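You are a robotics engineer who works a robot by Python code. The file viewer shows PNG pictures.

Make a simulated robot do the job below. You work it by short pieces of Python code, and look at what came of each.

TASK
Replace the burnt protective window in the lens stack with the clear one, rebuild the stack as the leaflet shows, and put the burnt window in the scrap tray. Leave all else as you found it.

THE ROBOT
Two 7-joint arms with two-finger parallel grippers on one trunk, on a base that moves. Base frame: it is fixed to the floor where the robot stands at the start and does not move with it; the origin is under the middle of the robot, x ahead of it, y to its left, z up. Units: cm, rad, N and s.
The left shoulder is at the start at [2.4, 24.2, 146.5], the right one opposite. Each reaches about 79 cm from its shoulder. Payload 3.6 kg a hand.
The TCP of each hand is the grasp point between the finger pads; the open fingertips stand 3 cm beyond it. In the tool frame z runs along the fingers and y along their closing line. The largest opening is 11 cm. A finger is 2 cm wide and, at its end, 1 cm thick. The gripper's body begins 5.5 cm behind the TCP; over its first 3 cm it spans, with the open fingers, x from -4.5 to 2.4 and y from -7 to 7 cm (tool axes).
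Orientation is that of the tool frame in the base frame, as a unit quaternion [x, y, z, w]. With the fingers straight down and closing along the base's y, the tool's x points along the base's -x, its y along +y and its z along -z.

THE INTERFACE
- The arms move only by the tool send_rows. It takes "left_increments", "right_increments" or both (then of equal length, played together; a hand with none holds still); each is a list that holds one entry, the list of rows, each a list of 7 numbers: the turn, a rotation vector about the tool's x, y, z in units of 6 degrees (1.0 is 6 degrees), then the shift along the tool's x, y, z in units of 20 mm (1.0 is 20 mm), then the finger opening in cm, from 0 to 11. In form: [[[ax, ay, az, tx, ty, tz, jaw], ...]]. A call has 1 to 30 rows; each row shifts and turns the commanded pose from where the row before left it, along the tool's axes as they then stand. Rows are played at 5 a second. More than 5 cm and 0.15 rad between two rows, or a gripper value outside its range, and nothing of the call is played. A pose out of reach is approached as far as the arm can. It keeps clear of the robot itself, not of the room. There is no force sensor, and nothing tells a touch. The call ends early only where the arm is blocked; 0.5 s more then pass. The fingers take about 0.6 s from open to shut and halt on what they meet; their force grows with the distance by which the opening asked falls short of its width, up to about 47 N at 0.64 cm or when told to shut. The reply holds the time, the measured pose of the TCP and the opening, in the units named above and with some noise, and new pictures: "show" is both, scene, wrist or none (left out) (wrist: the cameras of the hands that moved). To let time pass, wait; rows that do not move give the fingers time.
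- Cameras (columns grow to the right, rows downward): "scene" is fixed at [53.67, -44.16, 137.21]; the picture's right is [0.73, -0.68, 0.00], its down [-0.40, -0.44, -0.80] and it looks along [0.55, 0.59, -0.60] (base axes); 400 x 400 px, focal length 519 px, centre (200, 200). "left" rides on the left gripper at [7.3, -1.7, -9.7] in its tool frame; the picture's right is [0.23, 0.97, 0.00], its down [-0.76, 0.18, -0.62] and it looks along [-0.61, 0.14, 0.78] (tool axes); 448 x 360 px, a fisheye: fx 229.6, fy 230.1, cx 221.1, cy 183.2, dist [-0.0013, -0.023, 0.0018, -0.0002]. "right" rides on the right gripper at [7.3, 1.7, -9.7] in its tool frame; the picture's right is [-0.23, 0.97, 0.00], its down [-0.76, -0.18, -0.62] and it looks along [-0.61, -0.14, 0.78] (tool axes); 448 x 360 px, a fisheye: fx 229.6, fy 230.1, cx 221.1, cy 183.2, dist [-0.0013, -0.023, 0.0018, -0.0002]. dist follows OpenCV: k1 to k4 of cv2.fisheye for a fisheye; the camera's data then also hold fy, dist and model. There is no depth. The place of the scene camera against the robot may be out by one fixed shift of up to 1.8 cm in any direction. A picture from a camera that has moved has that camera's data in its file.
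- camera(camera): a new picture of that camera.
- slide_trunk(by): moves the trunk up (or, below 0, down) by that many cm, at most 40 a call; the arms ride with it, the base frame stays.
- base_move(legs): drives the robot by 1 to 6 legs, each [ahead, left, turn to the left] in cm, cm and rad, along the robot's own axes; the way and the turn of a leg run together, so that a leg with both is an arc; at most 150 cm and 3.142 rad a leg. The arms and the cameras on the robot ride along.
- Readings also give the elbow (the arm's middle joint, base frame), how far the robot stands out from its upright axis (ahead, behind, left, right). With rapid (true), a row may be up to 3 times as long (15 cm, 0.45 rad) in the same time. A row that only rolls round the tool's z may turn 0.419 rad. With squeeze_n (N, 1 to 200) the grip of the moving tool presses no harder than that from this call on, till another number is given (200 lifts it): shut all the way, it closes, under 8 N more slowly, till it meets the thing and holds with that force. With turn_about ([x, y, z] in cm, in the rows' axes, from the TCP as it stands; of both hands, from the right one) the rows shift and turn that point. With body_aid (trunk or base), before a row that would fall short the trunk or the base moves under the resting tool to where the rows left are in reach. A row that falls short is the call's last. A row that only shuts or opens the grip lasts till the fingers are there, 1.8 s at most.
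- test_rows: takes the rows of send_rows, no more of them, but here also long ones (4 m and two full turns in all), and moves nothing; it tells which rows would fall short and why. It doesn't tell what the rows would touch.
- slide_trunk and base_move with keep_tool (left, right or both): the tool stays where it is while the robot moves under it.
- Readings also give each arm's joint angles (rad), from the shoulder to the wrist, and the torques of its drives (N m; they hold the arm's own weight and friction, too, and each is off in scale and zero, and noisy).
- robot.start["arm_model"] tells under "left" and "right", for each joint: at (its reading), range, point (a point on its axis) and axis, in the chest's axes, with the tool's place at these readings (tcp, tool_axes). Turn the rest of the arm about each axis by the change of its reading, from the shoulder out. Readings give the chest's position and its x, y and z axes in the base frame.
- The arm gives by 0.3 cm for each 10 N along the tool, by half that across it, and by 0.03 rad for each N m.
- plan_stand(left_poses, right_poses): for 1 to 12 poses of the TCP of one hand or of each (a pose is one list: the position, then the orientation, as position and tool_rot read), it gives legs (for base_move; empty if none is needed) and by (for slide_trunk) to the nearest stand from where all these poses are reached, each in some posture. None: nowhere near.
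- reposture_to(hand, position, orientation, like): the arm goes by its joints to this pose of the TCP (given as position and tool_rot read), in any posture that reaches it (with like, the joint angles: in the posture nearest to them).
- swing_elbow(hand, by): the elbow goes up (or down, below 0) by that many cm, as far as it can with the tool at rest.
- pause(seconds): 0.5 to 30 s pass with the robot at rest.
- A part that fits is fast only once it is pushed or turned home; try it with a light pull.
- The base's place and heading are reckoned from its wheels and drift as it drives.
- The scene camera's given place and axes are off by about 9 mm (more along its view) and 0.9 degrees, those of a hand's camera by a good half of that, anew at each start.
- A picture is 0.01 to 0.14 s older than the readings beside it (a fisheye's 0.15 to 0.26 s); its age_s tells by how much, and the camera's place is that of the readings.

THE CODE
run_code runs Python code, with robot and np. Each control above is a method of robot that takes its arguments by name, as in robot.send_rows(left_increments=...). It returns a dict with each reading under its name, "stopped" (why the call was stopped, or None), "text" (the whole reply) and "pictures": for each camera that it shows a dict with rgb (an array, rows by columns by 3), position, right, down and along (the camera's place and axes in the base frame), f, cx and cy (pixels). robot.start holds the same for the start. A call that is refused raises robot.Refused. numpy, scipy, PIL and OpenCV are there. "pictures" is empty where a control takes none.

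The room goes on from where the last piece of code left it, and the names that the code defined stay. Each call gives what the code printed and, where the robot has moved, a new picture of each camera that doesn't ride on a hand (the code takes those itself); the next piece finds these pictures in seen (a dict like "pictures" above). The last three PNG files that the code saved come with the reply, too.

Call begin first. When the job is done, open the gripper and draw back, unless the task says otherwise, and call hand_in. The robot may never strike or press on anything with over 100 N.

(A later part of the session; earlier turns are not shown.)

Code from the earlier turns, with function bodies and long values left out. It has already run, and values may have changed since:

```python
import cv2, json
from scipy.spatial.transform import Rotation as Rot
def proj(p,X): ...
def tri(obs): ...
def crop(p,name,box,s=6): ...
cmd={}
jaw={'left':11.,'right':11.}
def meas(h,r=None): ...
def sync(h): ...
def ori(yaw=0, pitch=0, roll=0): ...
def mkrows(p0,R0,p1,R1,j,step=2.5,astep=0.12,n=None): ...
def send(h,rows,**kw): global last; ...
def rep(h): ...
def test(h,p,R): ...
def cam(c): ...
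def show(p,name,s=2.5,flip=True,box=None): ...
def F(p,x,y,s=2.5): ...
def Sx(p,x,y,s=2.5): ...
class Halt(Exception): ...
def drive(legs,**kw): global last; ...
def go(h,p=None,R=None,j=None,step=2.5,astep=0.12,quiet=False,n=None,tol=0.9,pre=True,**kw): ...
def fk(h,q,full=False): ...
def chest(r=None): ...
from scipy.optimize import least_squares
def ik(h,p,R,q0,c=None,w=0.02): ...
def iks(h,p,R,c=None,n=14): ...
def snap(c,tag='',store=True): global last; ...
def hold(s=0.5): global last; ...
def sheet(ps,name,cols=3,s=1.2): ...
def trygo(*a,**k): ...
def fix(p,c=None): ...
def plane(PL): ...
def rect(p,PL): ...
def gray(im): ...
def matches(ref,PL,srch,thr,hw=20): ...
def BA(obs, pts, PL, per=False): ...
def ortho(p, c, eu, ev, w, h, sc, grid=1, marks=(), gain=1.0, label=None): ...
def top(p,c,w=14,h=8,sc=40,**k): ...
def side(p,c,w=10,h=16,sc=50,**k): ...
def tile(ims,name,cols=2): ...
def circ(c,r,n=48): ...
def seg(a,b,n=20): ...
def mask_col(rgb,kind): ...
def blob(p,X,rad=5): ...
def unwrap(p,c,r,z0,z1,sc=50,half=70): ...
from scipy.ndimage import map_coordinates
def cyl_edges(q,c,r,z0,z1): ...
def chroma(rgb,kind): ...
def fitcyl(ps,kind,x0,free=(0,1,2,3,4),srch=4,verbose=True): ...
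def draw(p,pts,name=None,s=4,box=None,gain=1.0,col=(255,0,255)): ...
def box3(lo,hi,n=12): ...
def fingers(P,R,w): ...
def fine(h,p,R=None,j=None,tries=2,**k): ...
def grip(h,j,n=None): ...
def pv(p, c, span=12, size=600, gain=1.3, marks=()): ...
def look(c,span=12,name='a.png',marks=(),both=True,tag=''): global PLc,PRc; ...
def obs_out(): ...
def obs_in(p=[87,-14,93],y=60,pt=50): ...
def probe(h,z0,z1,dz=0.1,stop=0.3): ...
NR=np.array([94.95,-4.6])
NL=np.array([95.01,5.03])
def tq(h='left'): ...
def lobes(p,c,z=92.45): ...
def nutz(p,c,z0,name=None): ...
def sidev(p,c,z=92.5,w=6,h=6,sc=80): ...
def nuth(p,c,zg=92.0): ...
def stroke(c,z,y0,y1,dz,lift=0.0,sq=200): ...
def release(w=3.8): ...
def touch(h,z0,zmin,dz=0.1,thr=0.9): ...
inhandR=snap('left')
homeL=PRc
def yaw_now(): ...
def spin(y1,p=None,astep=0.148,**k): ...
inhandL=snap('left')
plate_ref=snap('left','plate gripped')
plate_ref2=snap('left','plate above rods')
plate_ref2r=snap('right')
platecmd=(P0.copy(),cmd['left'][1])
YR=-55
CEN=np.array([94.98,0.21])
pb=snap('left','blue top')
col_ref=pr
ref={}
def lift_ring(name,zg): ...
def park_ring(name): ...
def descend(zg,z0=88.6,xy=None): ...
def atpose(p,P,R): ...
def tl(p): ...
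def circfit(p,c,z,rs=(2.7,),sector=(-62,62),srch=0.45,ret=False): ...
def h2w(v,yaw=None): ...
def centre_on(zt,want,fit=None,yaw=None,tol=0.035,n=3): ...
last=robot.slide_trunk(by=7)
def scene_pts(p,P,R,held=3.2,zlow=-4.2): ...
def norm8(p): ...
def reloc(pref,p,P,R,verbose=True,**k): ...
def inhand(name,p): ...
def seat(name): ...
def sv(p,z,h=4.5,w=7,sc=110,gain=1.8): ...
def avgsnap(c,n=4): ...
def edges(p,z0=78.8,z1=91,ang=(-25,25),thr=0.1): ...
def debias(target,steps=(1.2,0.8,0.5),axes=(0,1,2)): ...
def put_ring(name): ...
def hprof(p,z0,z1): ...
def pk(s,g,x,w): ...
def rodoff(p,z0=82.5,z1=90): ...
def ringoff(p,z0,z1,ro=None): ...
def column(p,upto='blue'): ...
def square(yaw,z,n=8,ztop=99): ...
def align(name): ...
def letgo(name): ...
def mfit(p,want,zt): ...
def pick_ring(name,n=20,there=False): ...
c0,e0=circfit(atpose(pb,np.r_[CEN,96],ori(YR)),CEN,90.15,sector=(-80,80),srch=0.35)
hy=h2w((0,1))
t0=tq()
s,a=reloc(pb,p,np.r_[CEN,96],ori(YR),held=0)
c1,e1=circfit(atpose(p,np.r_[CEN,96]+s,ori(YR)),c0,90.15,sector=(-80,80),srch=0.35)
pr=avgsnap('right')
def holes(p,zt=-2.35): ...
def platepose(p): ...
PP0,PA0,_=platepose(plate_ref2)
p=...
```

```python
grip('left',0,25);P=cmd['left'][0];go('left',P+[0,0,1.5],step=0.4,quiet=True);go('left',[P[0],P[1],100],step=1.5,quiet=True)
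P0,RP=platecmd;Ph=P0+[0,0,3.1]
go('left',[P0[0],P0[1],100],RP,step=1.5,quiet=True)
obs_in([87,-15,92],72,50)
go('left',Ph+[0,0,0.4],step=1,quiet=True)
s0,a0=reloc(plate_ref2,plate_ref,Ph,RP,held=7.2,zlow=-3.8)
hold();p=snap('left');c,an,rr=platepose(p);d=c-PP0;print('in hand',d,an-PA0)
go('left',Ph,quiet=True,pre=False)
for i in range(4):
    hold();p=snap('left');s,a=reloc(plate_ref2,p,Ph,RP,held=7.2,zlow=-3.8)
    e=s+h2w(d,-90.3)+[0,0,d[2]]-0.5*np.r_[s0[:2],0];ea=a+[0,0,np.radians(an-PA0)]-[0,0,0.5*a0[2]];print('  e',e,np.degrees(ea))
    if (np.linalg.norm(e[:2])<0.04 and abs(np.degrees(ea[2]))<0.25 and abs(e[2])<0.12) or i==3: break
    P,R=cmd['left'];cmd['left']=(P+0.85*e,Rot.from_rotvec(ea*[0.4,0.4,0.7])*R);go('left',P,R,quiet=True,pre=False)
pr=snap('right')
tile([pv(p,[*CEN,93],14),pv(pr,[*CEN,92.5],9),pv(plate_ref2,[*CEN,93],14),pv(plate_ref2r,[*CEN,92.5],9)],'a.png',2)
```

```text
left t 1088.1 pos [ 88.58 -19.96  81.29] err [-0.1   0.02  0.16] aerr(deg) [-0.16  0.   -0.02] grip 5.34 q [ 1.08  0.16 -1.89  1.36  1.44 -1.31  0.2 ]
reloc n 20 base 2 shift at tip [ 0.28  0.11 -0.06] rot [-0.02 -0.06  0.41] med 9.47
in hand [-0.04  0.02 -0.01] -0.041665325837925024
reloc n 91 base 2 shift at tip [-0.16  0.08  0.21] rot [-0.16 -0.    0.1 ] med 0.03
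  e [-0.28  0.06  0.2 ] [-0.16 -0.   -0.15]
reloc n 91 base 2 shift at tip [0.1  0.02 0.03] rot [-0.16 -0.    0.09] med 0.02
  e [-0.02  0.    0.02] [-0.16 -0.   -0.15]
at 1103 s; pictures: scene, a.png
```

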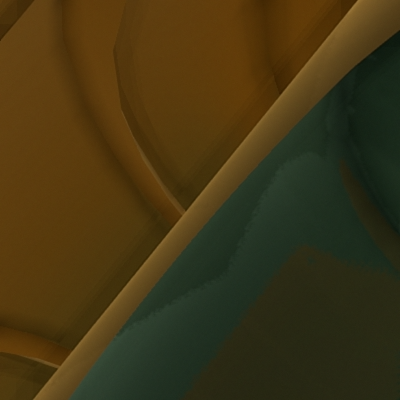

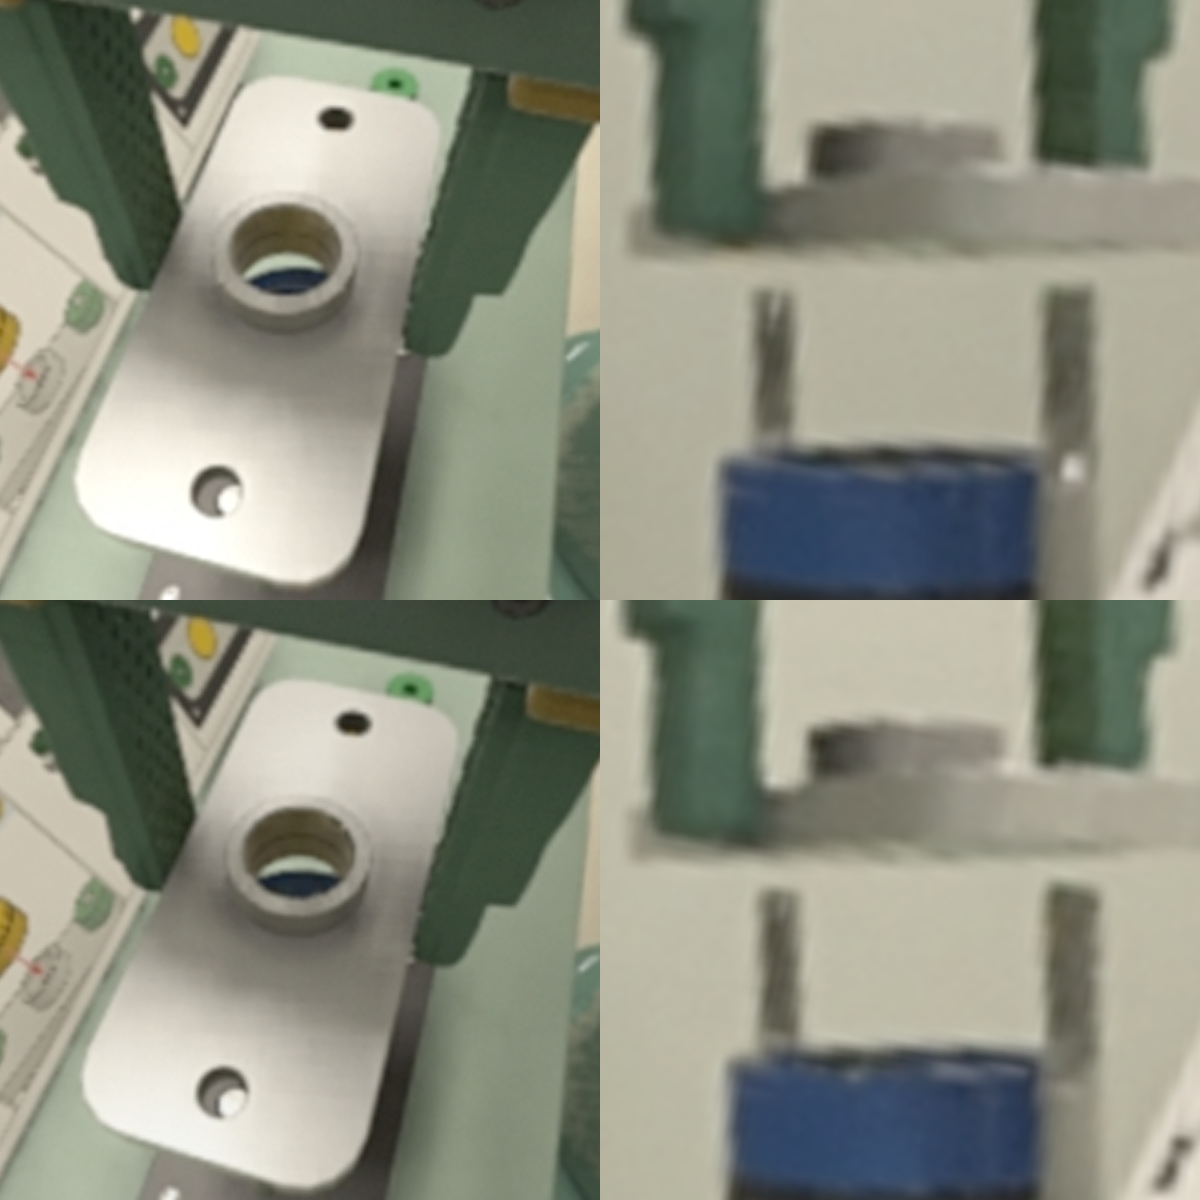

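```python
for i in range(4):
    hold();p=snap('left');s,a=reloc(plate_ref2,p,Ph,RP,held=7.2,zlow=-3.8)
    e=s+h2w(d,-90.3)+[0,0,d[2]];ea=a+[0,0,np.radians(an-PA0)];print('  e',e,np.degrees(ea))
    if (np.linalg.norm(e[:2])<0.045 and abs(np.degrees(ea[2]))<0.25 and abs(e[2])<0.12) or i==3: break
    P,R=cmd['left'];cmd['left']=(P+0.8*e,Rot.from_rotvec(ea*[0.4,0.4,0.7])*R);go('left',P,R,quiet=True,pre=False)
base=[]
for dz in (2.95,2.8,2.7,2.6,2.5,2.35,2.2,2.0,1.7,1.4,1.1,0.8,0.6,0.4,0.25,0.15,0.05,-0.05,-0.15,-0.25):
    go('left',P0+[0,0,dz],pre=False,quiet=True,step=0.25);t=tq()
    if len(base)<2: base.append(t)
    dd=t-np.mean(base,0);print(dz,meas('left')[0],dd[:4])
    if dd[0]<-2.2: break
hold();p=snap('left');reloc(plate_ref,p,P0,RP,held=7.2,zlow=-3.8);pr=snap('right')
tile([pv(p,[*CEN,90.5],14),pv(pr,[*CEN,90.5],9)],'a.png',2)
```

```text
reloc n 91 base 2 shift at tip [0.1  0.03 0.02] rot [-0.15  0.    0.12] med 0.02
  e [0.12 0.06 0.02] [-0.15  0.    0.08]
reloc n 91 base 2 shift at tip [ 0.01 -0.1   0.03] rot [-0.15  0.01  0.1 ] med 0.02
  e [ 0.03 -0.07  0.02] [-0.15  0.01  0.06]
reloc n 91 base 2 shift at tip [-0.01 -0.02  0.05] rot [-0.17  0.04  0.11] med 0.02
  e [0.   0.01 0.04] [-0.17  0.04  0.07]
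2.95 [95.    0.34 96.3 ] [0. 0. 0. 0.]
2.8 [95.01  0.12 95.98] [-0.11  0.01 -0.17  0.01]
2.7 [94.97  0.2  95.99] [-0.03  0.12 -0.33 -0.18]
2.6 [95.06  0.18 95.88] [-0.3  -0.08  0.1   0.35]
2.5 [95.04  0.19 95.84] [-0.53  1.32 -0.58 -0.13]
2.35 [94.99  0.2  95.6 ] [ 0.11  0.93 -0.29 -0.18]
2.2 [94.97  0.12 95.51] [ 0.29  0.95 -0.35 -0.75]
2.0 [94.95  0.17 95.31] [-0.12  1.   -0.83 -0.52]
1.7 [95.08  0.2  95.04] [ 0.07  0.67  0.14 -0.41]
1.4 [95.04  0.11 94.76] [-0.1   0.77 -0.08 -0.55]
1.1 [94.95  0.11 94.46] [-0.2   1.16 -0.24 -0.31]
0.8 [95.02  0.18 94.04] [ 0.29  1.02 -0.41 -0.22]
0.6 [94.95  0.18 94.01] [-0.6   1.66 -0.49 -0.39]
0.4 [95.    0.15 93.84] [ 0.57  2.32 -0.85 -0.64]
0.25 [95.04  0.14 93.54] [-0.06  2.24 -0.47 -0.73]
0.15 [95.01  0.1  93.55] [-0.25  1.29 -0.42 -0.41]
0.05 [95.   0.1 93.5] [-0.47  2.13 -0.56  0.  ]
-0.05 [95.05  0.22 93.33] [-0.87  0.69 -0.88 -0.48]
-0.15 [95.05  0.2  93.29] [-1.75  0.93 -2.1  -0.49]
-0.25 [95.05  0.2  93.29] [-1.4   1.22 -1.91 -0.47]
reloc n 73 base 1 shift at tip [-0.01 -0.04  0.01] rot [ 0.04 -0.09  0.06] med 0.02
at 1116 s; pictures: scene, a.png
```

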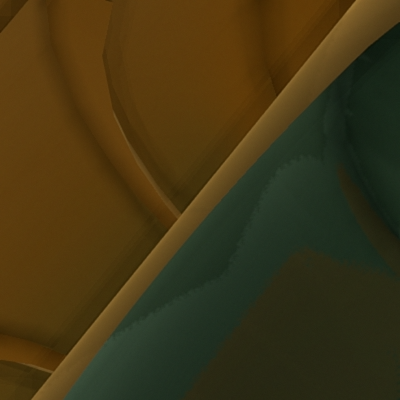

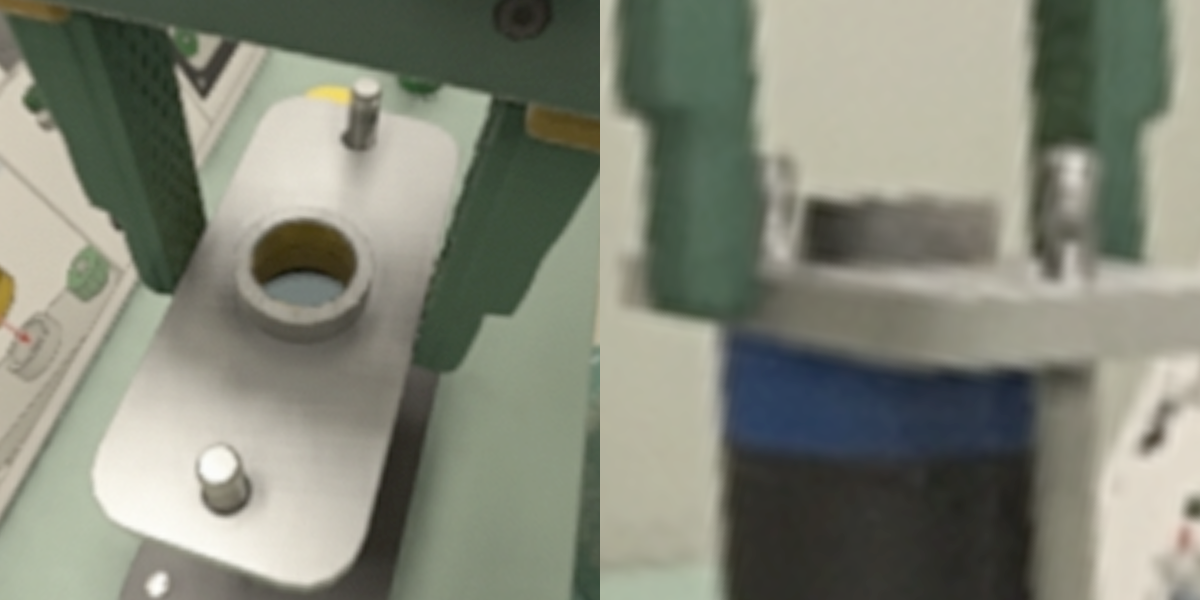

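```python
go('left',P0+[0,0,-0.05],quiet=True,pre=False);release(6.6)
go('left',P0+[0,0,7],quiet=True,step=1);obs_out()
def nutfit(p,zt=-1.85):
    x=fitcyl([tl(p)],'green',[0,0,1.33,zt-1.0,zt],free=(0,1),srch=7,verbose=False);return x[:2]
def holefit(p,zt,c=(0,0),r=0.4):
    q=fix(tl(p));c=np.array(c,float);a=np.radians(np.arange(0,360,12));U=np.c_[np.cos(a),np.sin(a)];g=chroma(p['rgb'],'green')+0.3*p['rgb'][...,1]
    best=None
    for dx in np.arange(-0.5,0.51,0.05):
        for dy in np.arange(-0.5,0.51,0.05):
            w1=proj(q,np.c_[c+[dx,dy]+0.28*U,0*a+zt]);w2=proj(q,np.c_[c+[dx,dy]+0.56*U,0*a+zt])
            v=np.median(map_coordinates(g,w2.T[::-1],order=1)-map_coordinates(g,w1.T[::-1],order=1))
            if best is None or v>best[0]: best=(v,c+[dx,dy])
    c=best[1]
    for it in range(2):
        t=np.arange(0.25,0.6,0.01);X=c+U[:,None]*t[None,:,None];w=proj(q,np.concatenate([X,np.full(X.shape[:2]+(1,),zt)],-1))
        v=map_coordinates(g,[w[...,1],w[...,0]],order=3);E=X[np.arange(len(a)),np.gradient(v,axis=1).argmax(1)]
        s=least_squares(lambda x:np.linalg.norm(E-x[:2],axis=1)-x[2],[*c,r],loss='cauchy',f_scale=0.03);c=s.x[:2]
    return s.x
print('refs',holefit(inhandL,-1.9),holefit(inhandR,-1.8))
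def pick_nut(xy):
    P=cmd['left'][0];go('left',[P[0],P[1],100.5],quiet=True);spin(0,[*xy,100.5]);go('left',[*xy,84],j=4.2,quiet=True)
    debias([*xy,81.2])
    for i in range(3):
        hold();p=snap('left');c=holefit(p,-1.8);print('hole',c,nutfit(p,-1.8),meas('left')[0])
        d=c[:2]-[0,0.03]
        if abs(d).max()<0.06 or i==2: break
        go('left',cmd['left'][0]+h2w(0.9*d,0),quiet=True,pre=False)
    grip('left',0,20);P=cmd['left'][0];go('left',P+[0,0,1.5],step=0.4,quiet=True);go('left',[P[0],P[1],100.5],step=1.5,quiet=True)
pick_nut((95.06,-14.1))
go('left',[*NL,100.5],quiet=True);obs_in();go('right',[85,-6,94],ori(48,50),quiet=True)
go('left',[*NL,99.5],quiet=True);hold();p=snap('left');pr=snap('right');c=holefit(p,-1.8);print(c)
zr=92.77-meas('left')[0][2]
tile([top(tl(p),[0,0,-1.8],w=5,h=5,sc=110,grid=0.5,gain=1.6,marks=[circ([c[0],c[1],-1.8],c[2]),circ([c[0],c[1],-1.8],1.33)]),top(tl(p),[0,0,zr],w=5,h=5,sc=110,grid=0.5),sidev(pr,NL,z=94.5,w=8,h=8,sc=70)],'a.png',3)
```

```text
refs [-0.06  0.07  0.44] [0.1  0.01 0.44]
bias [ 0.09 -0.05 -0.3 ]
hole [-0.05  0.11  0.48] [-0.06  0.13] [ 95.14 -14.    81.34]
hole [-0.04  0.06  0.45] [-0.06  0.06] [ 94.98 -14.01  81.46]
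left t 1132.8 pos [ 94.97 -13.96  81.36] err [-0.05  0.07  0.16] aerr(deg) [0.11 0.11 0.11] grip 2.63 q [ 1.18  0.23 -1.95  1.22  1.58 -1.17  1.5 ]
[-0.02 -0.    0.41]
at 1144 s; pictures: scene, a.png
```

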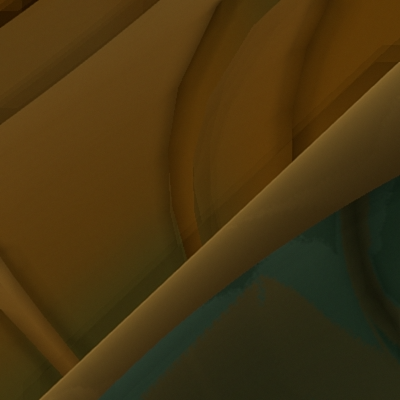

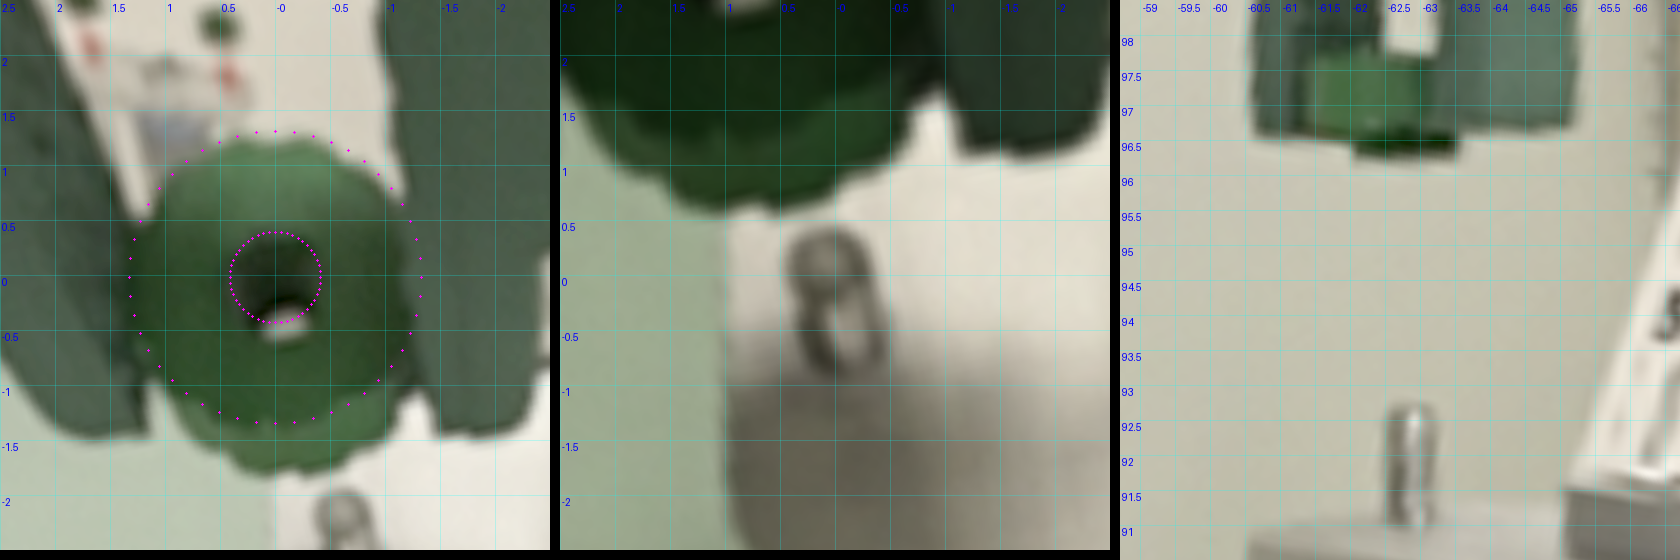

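```python
def reloc2(pref,Pref,p,Pg,R):
    A=scene_pts(pref,Pref,R,held=2.2,zlow=-3.8);A=A[A[:,2]>101];u0=A[:,:2].astype(np.float32)
    ug=proj(fix(atpose(p,Pg,R)),A[:,2:]).astype(np.float32)
    u1,st,er=cv2.calcOpticalFlowPyrLK(norm8(pref),norm8(p),u0,ug.copy(),winSize=(11,11),maxLevel=1,flags=cv2.OPTFLOW_USE_INITIAL_FLOW)
    ok=(st[:,0]==1)&(er[:,0]<16);X=A[ok,2:];u1=u1[ok]
    def f(x): return np.r_[(proj(fix(atpose(p,Pg+x[:3],Rot.from_rotvec(x[3:])*R)),X)-u1).ravel(),x[3:]/0.006]
    s=least_squares(f,np.zeros(6),loss='cauchy',f_scale=0.4,x_scale=[1,1,1,.05,.05,.05]);med=float(np.median(abs(s.fun)))
    tip=s.x[:3]+np.cross(s.x[3:],[0,0,-3.2]);print('reloc2',ok.sum(),tip,np.degrees(s.x[3:]),round(med,2));assert med<0.3
    return tip
def nut_down(N,pref,Pref,zs=(97.6,96.4)):
    # Pref: where the hand was in pref, in a frame in which the goal line is N
    R=ori(0);P,_=cmd['left'];cmd['left']=(np.r_[Pref[:2],P[2]],cmd['left'][1])
    for z in zs:
        go('left',[*N,z],quiet=True,pre=False,step=0.8)
        for i in range(3):
            hold();p=snap('left');e=reloc2(pref,Pref,p,np.r_[N,z],R)
            if np.linalg.norm(e[:2])<0.04 or i==2: break
            cmd['left']=(cmd['left'][0]+0.8*e,cmd['left'][1]);go('left',[*N,z],quiet=True,pre=False)
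    return p
Pref=np.r_[NL-[0.16,0.07],meas('left')[0][2]]
p2=nut_down(NL,p,Pref);pr=snap('right');im0=sidev(pr,NL,z=92.8,w=5,h=5,sc=110)
z=touch('left',96.15,94.5,dz=0.12,thr=1.5)
hold();pr=snap('right');pl=snap('left');print(meas('left')[0])
tile([im0,sidev(pr,NL,z=92.8,w=5,h=5,sc=110),pv(pl,[*NL,92.5],5,550,gain=1.6)],'a.png',3)
```

```text
reloc2 37 [0.01 0.06 0.22] [-0.02 -0.01 -0.  ] 0.06
reloc2 37 [-0.01 -0.    0.09] [-0.01 -0.02 -0.  ] 0.07
reloc2 37 [-0.02  0.04  0.01] [-0.02 -0.03 -0.02] 0.11
reloc2 37 [-0.01  0.05  0.02] [-0.02 -0.03 -0.01] 0.1
reloc2 37 [ 0.06 -0.08  0.02] [-0.01 -0.03 -0.01] 0.11
touch ['96.03/96.04:0.4', '95.91/96.03:-0.9', '95.79/95.70:0.7', '95.67/95.68:-0.1', '95.55/95.61:0.3', '95.43/95.34:0.2', '95.31/95.35:-0.0', '95.19/95.20:0.5', '95.07/94.94:0.6', '94.95/94.95:0.1', '94.83/94.95:-1.4', '94.71/94.95:-2.0']
[95.04  5.09 94.95]
at 1158 s; pictures: scene, a.png
```

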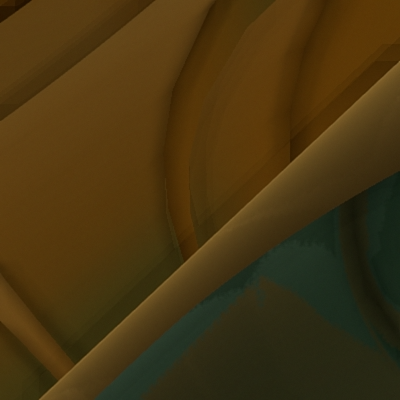

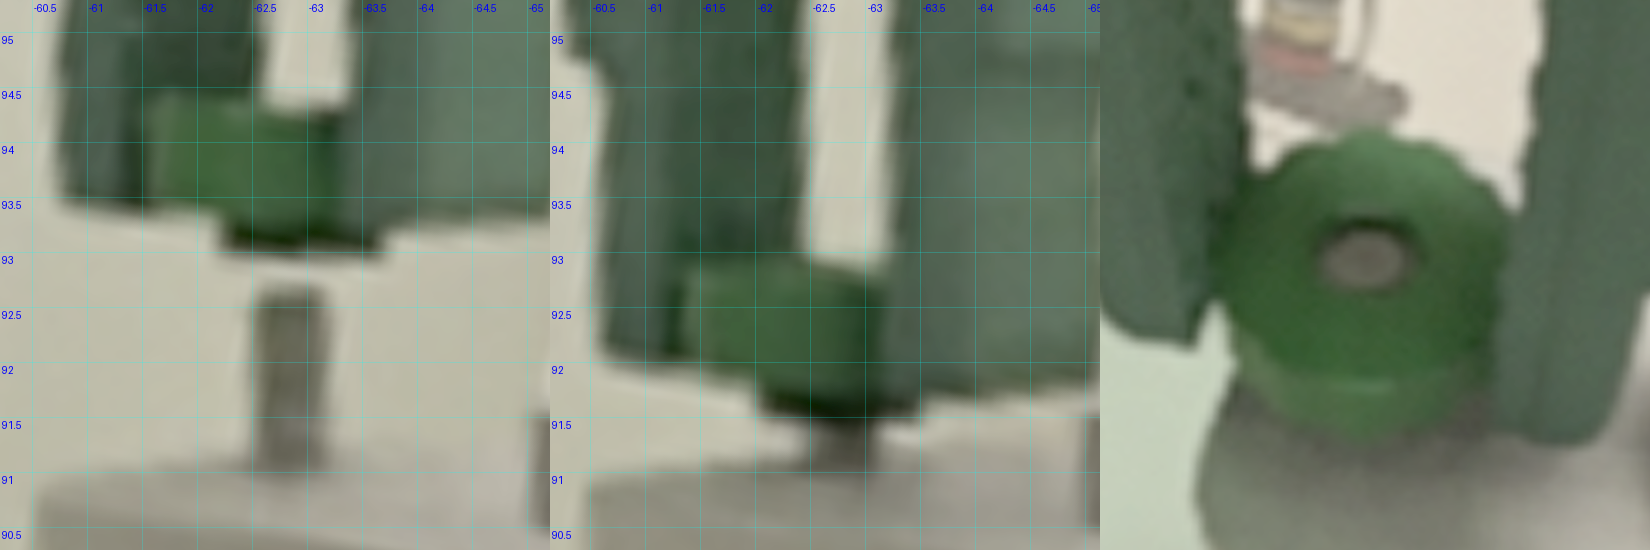

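```python
P=cmd['left'][0].copy();print(P)
spin(-225,P+[0,0,-0.04]);print(meas('left')[0],tq(),last['left_grip_width'])
z1=meas('left')[0][2];go('left',[*NL,95.2],quiet=True,pre=False,step=0.15);print('pull',meas('left')[0][2]-z1,tq())
go('left',[*NL,94.8],quiet=True,pre=False);release()
spin(-135);hold();pr=snap('right');print(nuth(pr,NL,92.4),nuth(homeL,NL))
tile([sidev(pr,NL,z=92.3,w=5,h=5,sc=110),sidev(homeL,NL,z=92.3,w=5,h=5,sc=110)],'a.png',2)
```

```text
[95.01  5.03 94.71]
[95.11  5.04 94.91] [12.51  1.47  7.16 -0.62 -0.83 -0.03 -0.07] 2.67
pull 0.0 [16.6   2.79  9.44  0.92 -0.66 -0.04  0.  ]
(91.87999999999985, 92.77999999999967) (91.53999999999984, 92.43999999999966)
at 1169 s; pictures: scene, a.png
```

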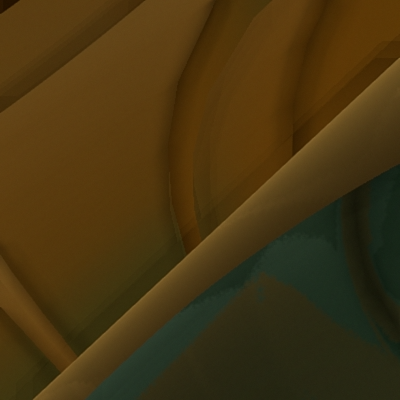

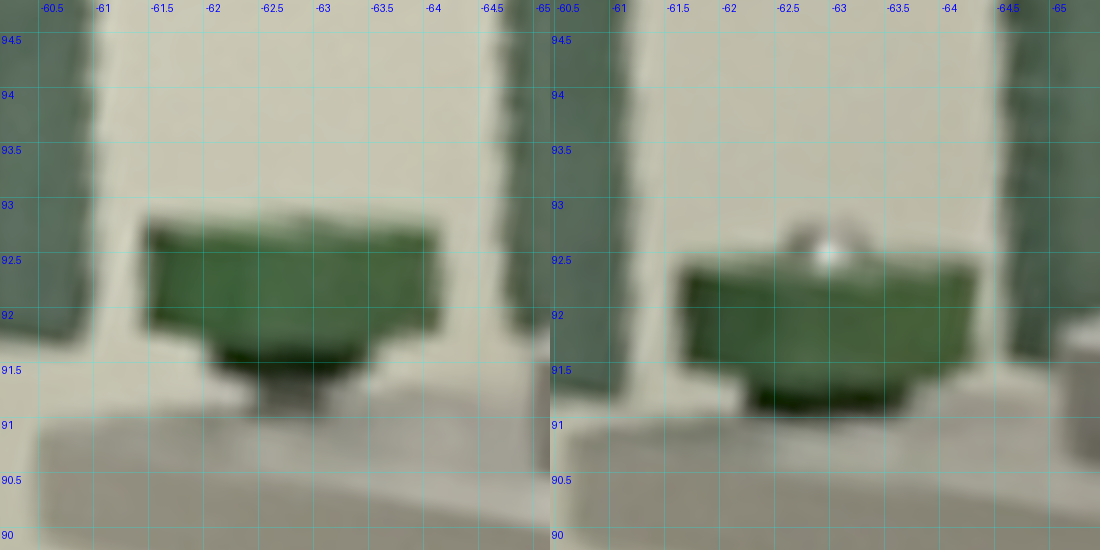

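```python
def cw_stroke(c,z,y0=45,y1=-225,stepdeg=45,lim=0.3):
    spin(y0,[*c,z])
    e=meas('left')[0]-cmd['left'][0]
    if abs(e).max()>0.12: cmd['left']=(cmd['left'][0]+0.6*e,cmd['left'][1]);go('left',[*c,z],pre=False,quiet=True)
    jaw['left']=0;send('left',[[0,0,0,0,0,0,0.]]*2,squeeze_n=200);log=[];tight=False
    for y in np.arange(y0-stepdeg,y1-0.1,-stepdeg):
        go('left',[*c,z-0.125*(y0-y)/360],ori(y),astep=0.145,pre=False,quiet=True)
        t=tq();ae=np.degrees((meas('left')[1]*cmd['left'][1].inv()).as_rotvec())[2];log.append('%d: %.2f/%.1f/%.2f'%(y,t[6],ae,last['left_grip_width']))
        if t[6]<-0.04-lim: tight=True;break
    print(log,'tq1 %.1f'%t[0]);return tight,y
zc=94.65
for k in range(3):
    tight,y=cw_stroke(NL,zc);release();zc-=0.094
    if tight: break
    spin(-135);hold();pr=snap('right');print(nuth(pr,NL,92.2))
tile([sidev(pr,NL,z=92.3,w=5,h=5,sc=110),sidev(homeL,NL,z=92.3,w=5,h=5,sc=110)],'a.png',2)
```

```text
['0: -0.08/0.0/2.58', '-45: -0.11/-0.3/2.58', '-90: -0.12/-0.2/2.58', '-135: -0.05/-0.1/2.58', '-180: -0.07/-0.0/2.58', '-225: -0.05/-0.0/2.58'] tq1 15.3
(91.79999999999983, 92.67999999999965)
['0: -0.08/0.0/2.62', '-45: -0.08/-0.4/2.62', '-90: -0.06/-0.0/2.62', '-135: -0.07/-0.2/2.62', '-180: -0.07/-0.2/2.62', '-225: -0.08/-0.0/2.62'] tq1 13.9
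(91.71999999999984, 92.61999999999966)
['0: -0.09/-0.2/2.59', '-45: -0.10/-0.2/2.59', '-90: -0.09/-0.3/2.59', '-135: -0.08/-0.1/2.59', '-180: -0.05/-0.3/2.59', '-225: -0.04/-0.0/2.59'] tq1 15.0
(91.59999999999987, 92.49999999999969)
at 1226 s; pictures: scene, a.png
```

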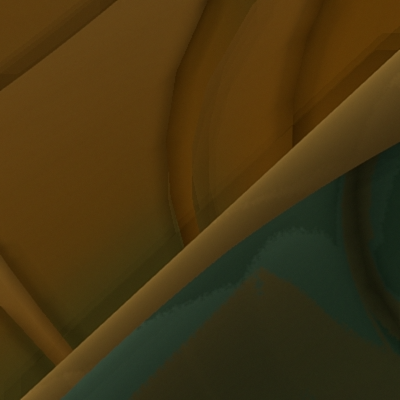

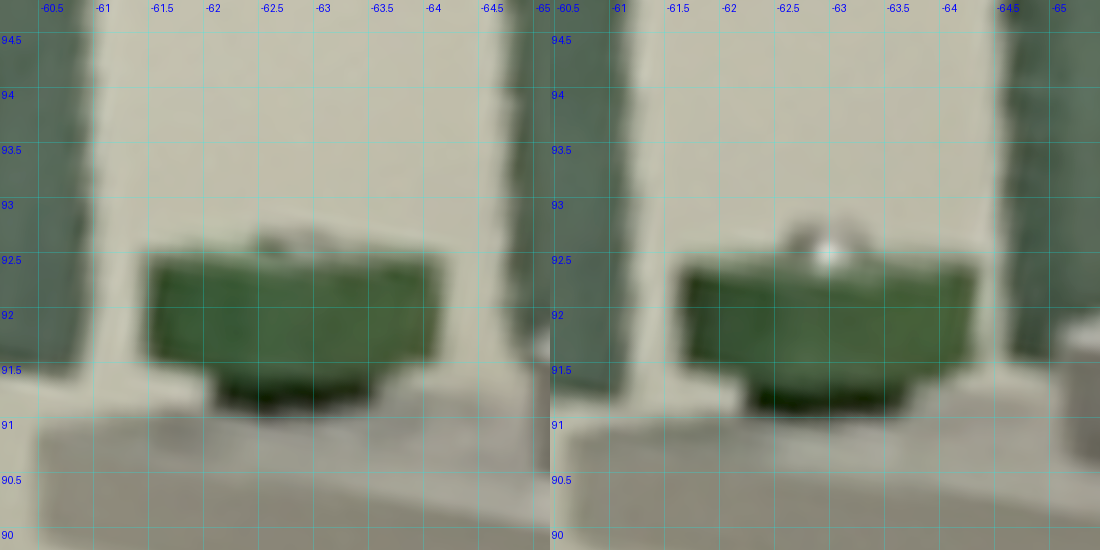

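```python
for k in range(3):
    tight,y=cw_stroke(NL,zc,stepdeg=15,lim=0.28)
    if tight: break
    release();zc-=0.094
print(tight,y,zc)
hold();pr=snap('right')
tile([sidev(pr,NL,z=92.3,w=5,h=5,sc=110),sidev(homeL,NL,z=92.3,w=5,h=5,sc=110)],'a.png',2)
```

```text
['30: -0.07/-0.1/2.60', '15: -0.03/-0.1/2.60', '0: -0.09/-0.1/2.60', '-15: -0.09/-0.1/2.60', '-30: -0.08/-0.3/2.60', '-45: 0.02/-0.2/2.60', '-60: -0.07/-0.0/2.60', '-75: -0.05/-0.3/2.60', '-90: -0.08/-0.2/2.60', '-105: -0.09/-0.1/2.60', '-120: 0.06/-0.3/2.60', '-135: -0.10/-0.1/2.60', '-150: -0.11/-0.1/2.60', '-165: -0.08/-0.3/2.60', '-180: -0.06/-0.2/2.60', '-195: -0.09/-0.4/2.60', '-210: -0.10/-0.1/2.60', '-225: -0.13/-0.3/2.60'] tq1 13.8
['30: -0.09/0.3/2.59', '15: -0.06/-0.3/2.59', '0: -0.08/-0.2/2.59', '-15: -0.09/-0.2/2.59', '-30: -0.06/-0.1/2.59', '-45: -0.11/0.1/2.59', '-60: -0.10/-0.0/2.59', '-75: -0.07/-0.0/2.59', '-90: -0.10/-0.0/2.59', '-105: 0.03/-0.1/2.59', '-120: -0.12/0.0/2.59', '-135: -0.14/-0.2/2.59', '-150: -0.09/0.0/2.59', '-165: -0.11/-0.1/2.59', '-180: -0.05/-0.1/2.59', '-195: -0.07/-0.2/2.59', '-210: -0.07/-0.0/2.59', '-225: -0.11/0.1/2.59'] tq1 14.1
['30: -0.13/0.0/2.61', '15: -0.09/-0.1/2.61', '0: -0.10/-0.1/2.61', '-15: -0.02/0.1/2.61', '-30: -0.06/-0.0/2.61', '-45: -0.05/0.1/2.61', '-60: -0.11/0.3/2.61', '-75: -0.12/0.2/2.61', '-90: 0.03/0.2/2.61', '-105: -0.13/0.2/2.61', '-120: -0.07/0.3/2.61', '-135: -0.11/0.2/2.61', '-150: -0.11/-0.2/2.61', '-165: -0.07/-0.1/2.61', '-180: -0.09/-0.1/2.61', '-195: -0.18/0.2/2.61', '-210: -0.07/-0.0/2.61', '-225: -0.14/0.2/2.61'] tq1 11.7
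False -225.0 94.08600000000004
at 1292 s; pictures: scene, a.png
```

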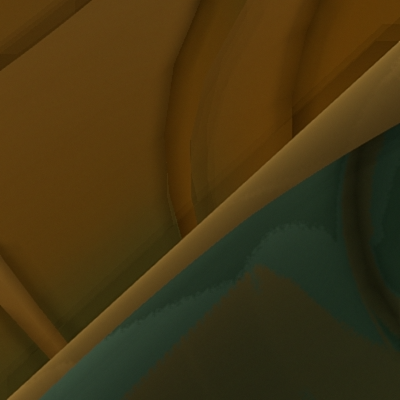

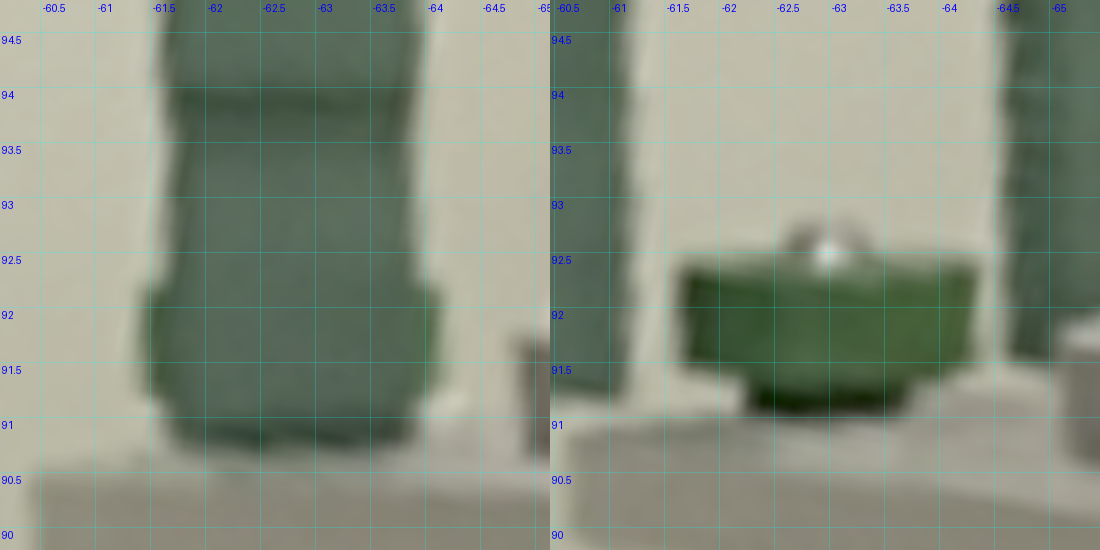

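```python
spin(-135);hold();pr=avgsnap('right');print(nuth(pr,NL,91.9))
tile([pv(pr,[*CEN,88],16,800),pv(homeL,[*CEN,88],16,800)],'a.png',2)
```

```text
(91.37999999999985, 92.27999999999967)
at 1296 s; pictures: scene, a.png
```

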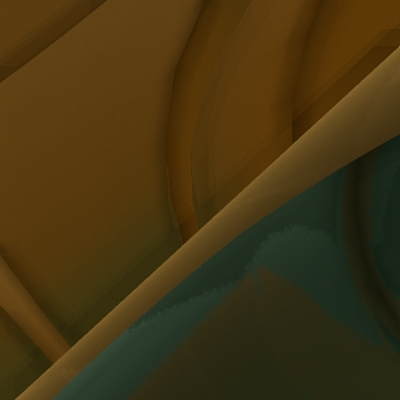

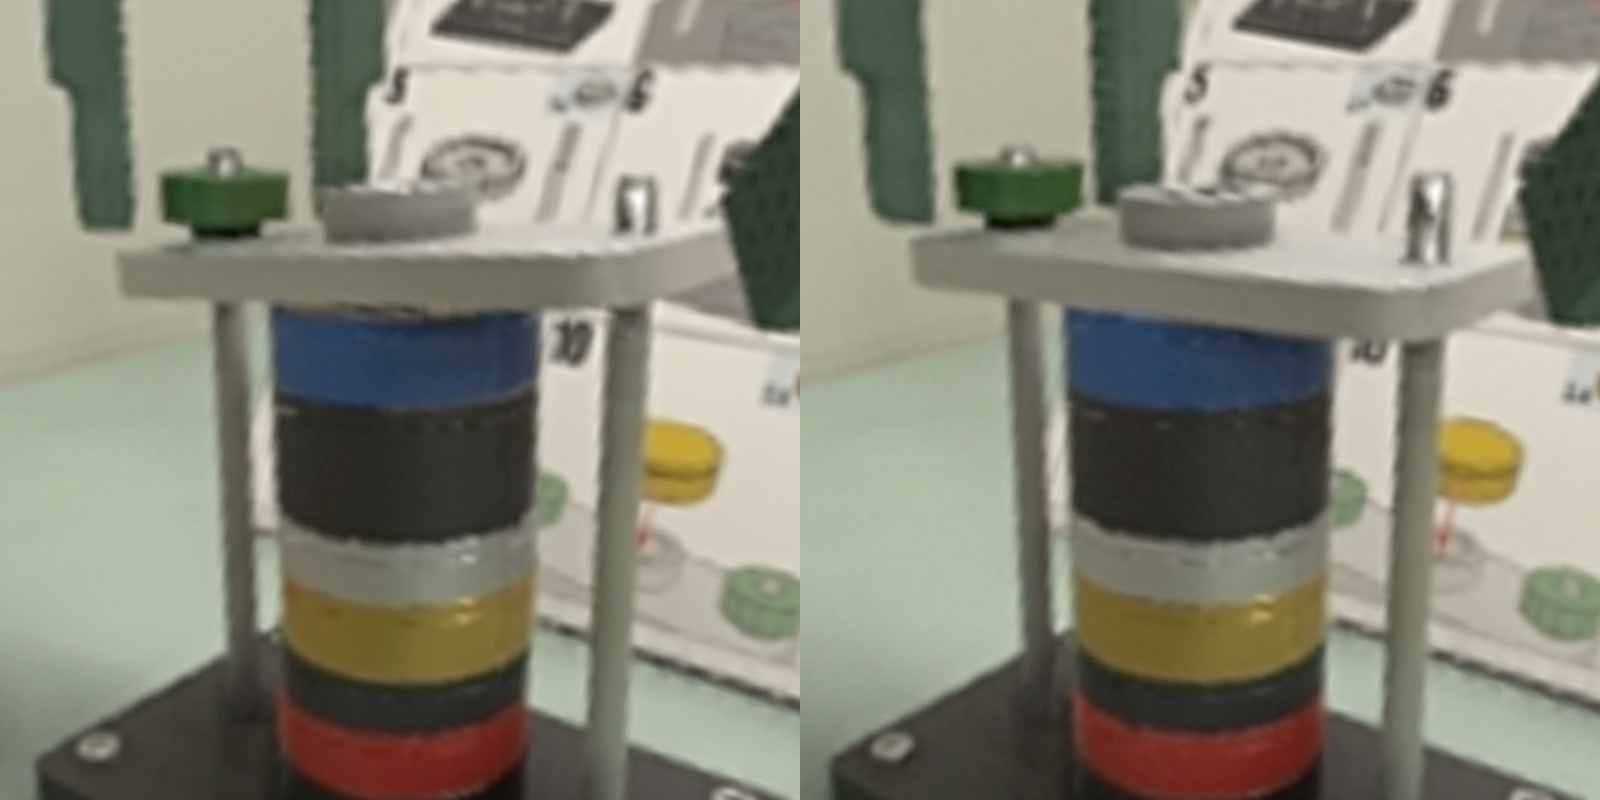

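```python
zc=94.2
for k in range(2):
    spin(-215);stroke(NL,zc,-225,45,0.09);zc+=0.094
    release();spin(-135);hold();pr=avgsnap('right');print(nuth(pr,NL,92.0))
tile([pv(pr,[*CEN,88],16,800),pv(homeL,[*CEN,88],16,800)],'a.png',2)
```

```text
w 2.61 2.60 z 94.37 94.29 tq1 13.0 11.4 tq7 -0.02
(91.45999999999985, 92.33999999999968)
w 2.60 2.60 z 94.16 94.35 tq1 13.1 12.1 tq7 -0.07
(91.51999999999984, 92.37999999999967)
at 1333 s; pictures: scene, a.png
```

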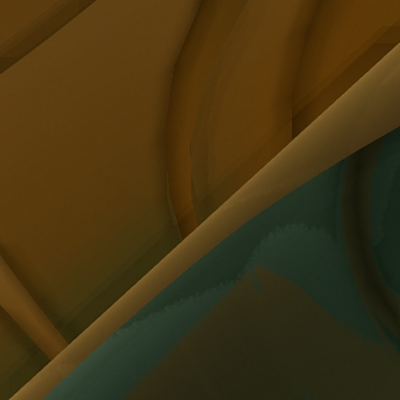

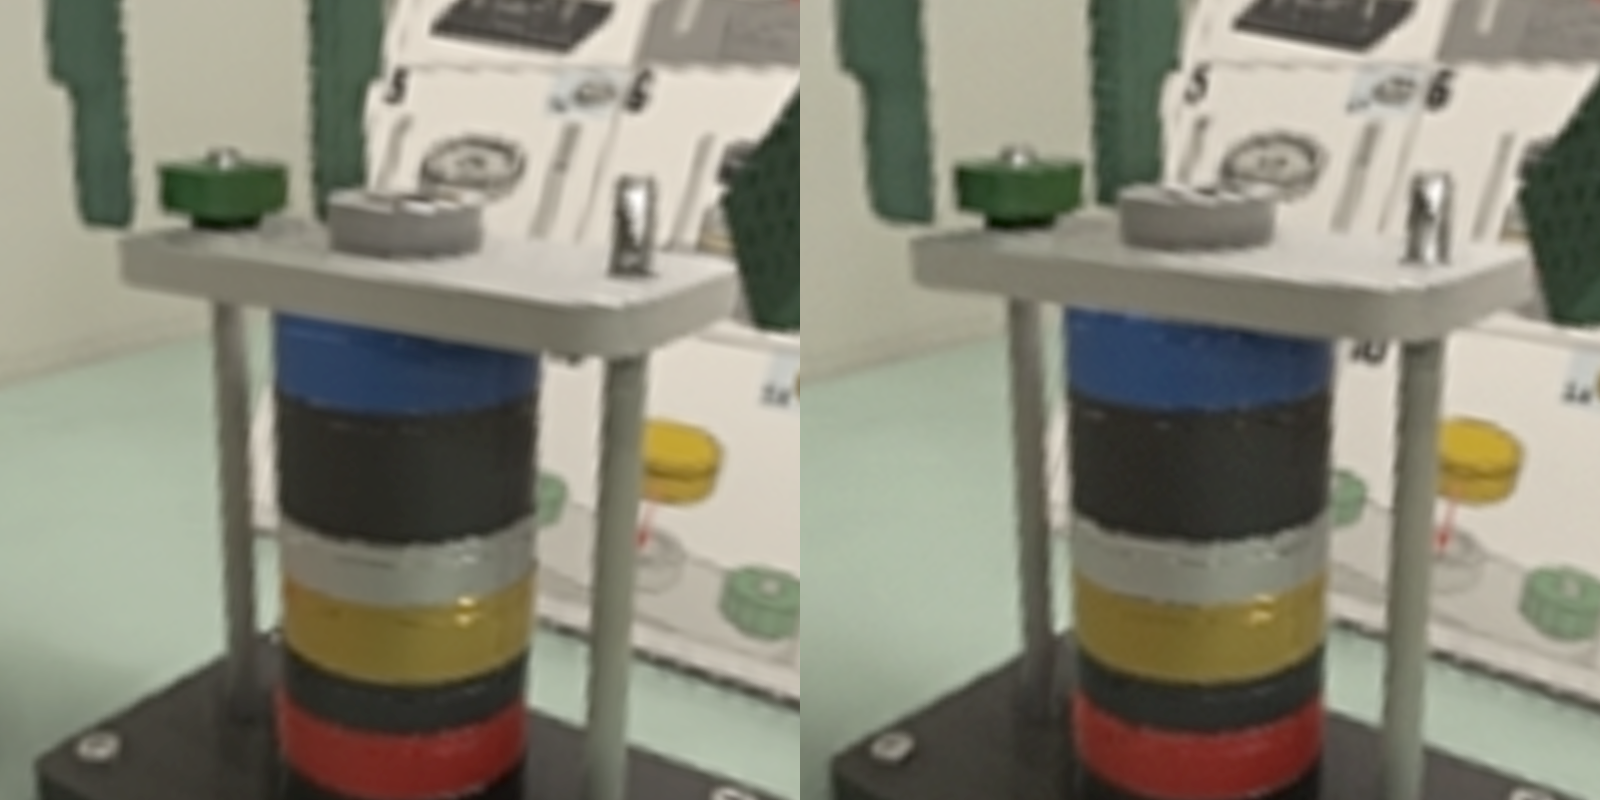

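```python
go('left',[*NL,101],quiet=True,step=1.2)
go('right',[87,-14,96],ori(60,50),quiet=True);obs_out()
pick_nut((95.07,-22.95))
go('left',[*NR,100.5],quiet=True);obs_in()
go('left',[*NR,99.6],quiet=True);hold();p=snap('left');pr=snap('right');c=holefit(p,-1.8);print(c,meas('left')[0])
zr=92.77-meas('left')[0][2]
tile([top(tl(p),[0,0,-1.8],w=5,h=5,sc=110,grid=0.5,gain=1.6),top(tl(p),[0,0,zr],w=5,h=5,sc=110,grid=0.5),sidev(pr,NR,z=94.5,w=8,h=8,sc=70)],'a.png',3)
```

```text
bias [-0.1   0.   -0.26]
hole [-0.12 -0.03  0.43] [-0.09 -0.01] [ 95.06 -22.78  81.29]
hole [-0.01  0.05  0.46] [-0.07  0.08] [ 95.09 -22.94  81.26]
left t 1350.9 pos [ 95.07 -22.95  81.26] err [0.11 0.05 0.06] aerr(deg) [ 0.23  0.11 -0.23] grip 2.67 q [ 1.2  -0.08 -2.09  0.95  1.76 -1.11  1.48]
[0.08 0.03 0.43] [95.04 -4.56 99.66]
at 1362 s; pictures: scene, a.png
```

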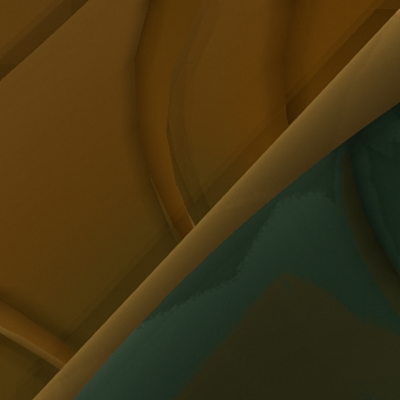

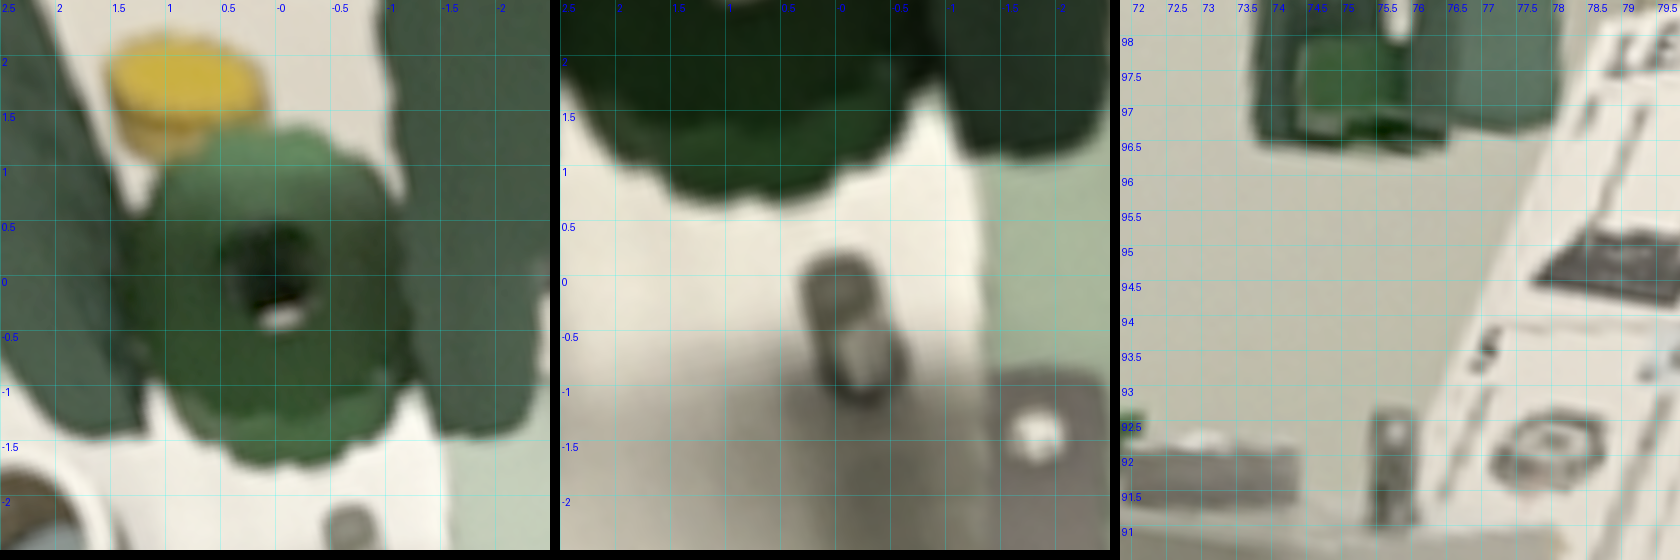

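```python
Pref=np.r_[NR+[0.1,0.06],meas('left')[0][2]]
p2=nut_down(NR,p,Pref);pr=snap('right');im0=sidev(pr,NR,z=92.8,w=5,h=5,sc=110)
z=touch('left',96.15,94.4,dz=0.12,thr=1.5)
hold();pr=snap('right');pl=snap('left');print(meas('left')[0])
tile([im0,sidev(pr,NR,z=92.8,w=5,h=5,sc=110),pv(pl,[*NR,92.5],5,550,gain=1.6)],'a.png',3)
```

```text
reloc2 10 [0.06 0.   0.03] [-0.01  0.    0.01] 0.04
reloc2 10 [ 0.08 -0.11 -0.08] [-0.01  0.    0.  ] 0.06
reloc2 10 [0.02 0.   0.02] [-0.01  0.    0.01] 0.05
reloc2 10 [-0.01  0.    0.03] [-0.01 -0.    0.01] 0.1
touch ['96.03/96.05:-0.1', '95.91/95.93:0.4', '95.79/95.81:-0.3', '95.67/95.67:-0.3', '95.55/95.61:-0.9', '95.43/95.55:-1.4', '95.31/95.31:-1.1', '95.19/95.24:-0.9', '95.07/95.14:-1.7']
[94.86 -4.57 95.13]
at 1373 s; pictures: scene, a.png
```

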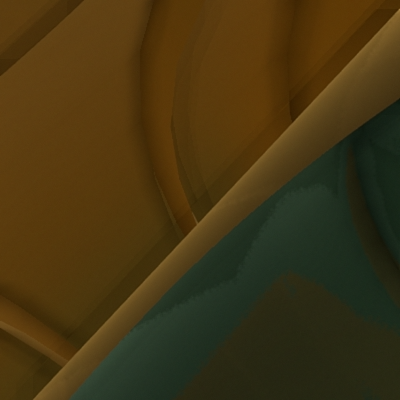

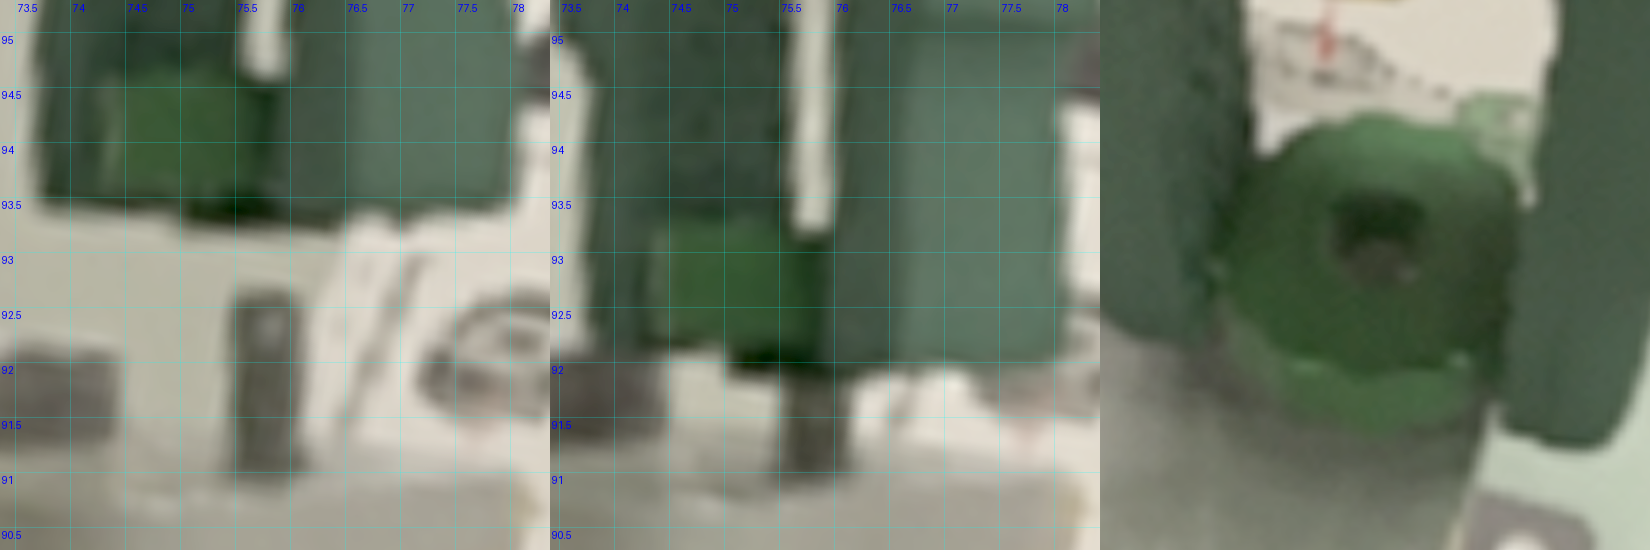

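```python
for z in (94.95,94.83,94.71,94.6):
    go('left',[*NR,z],quiet=True,pre=False);print(z,meas('left')[0],tq())
P=cmd['left'][0].copy()
spin(-225,P+[0,0,-0.04]);print(meas('left')[0],tq(),last['left_grip_width'])
z1=meas('left')[0][2];go('left',[*NR,95.05],quiet=True,pre=False,step=0.15);print('pull',meas('left')[0][2]-z1,tq())
go('left',[*NR,94.65],quiet=True,pre=False);release()
spin(-120);hold();pr=snap('right');print(nuth(pr,NR,92.4))
tile([sidev(pr,NR,z=92.3,w=5,h=5,sc=110),pv(pr,[*CEN,90],14,550)],'a.png',2)
```

```text
94.95 [94.83 -4.45 94.9 ] [12.78  0.5   4.95 -0.06  0.2  -0.41 -0.04]
94.83 [94.87 -4.65 94.87] [12.81  0.98  5.13 -0.43  0.14 -0.56 -0.06]
94.71 [94.9  -4.55 94.8 ] [13.21  2.35  4.88  0.02 -0.08 -0.53 -0.06]
94.6 [94.9  -4.54 94.8 ] [12.89  0.85  5.05 -0.45  0.03 -0.62 -0.05]
[94.93 -4.54 94.72] [14.28  1.63  6.25  0.58  0.01 -0.45 -0.09] 2.67
pull 0.010000000000005116 [17.15  2.94  8.55  1.43  0.23 -0.69 -0.09]
(91.85999999999986, 92.6599999999997)
at 1387 s; pictures: scene, a.png
```

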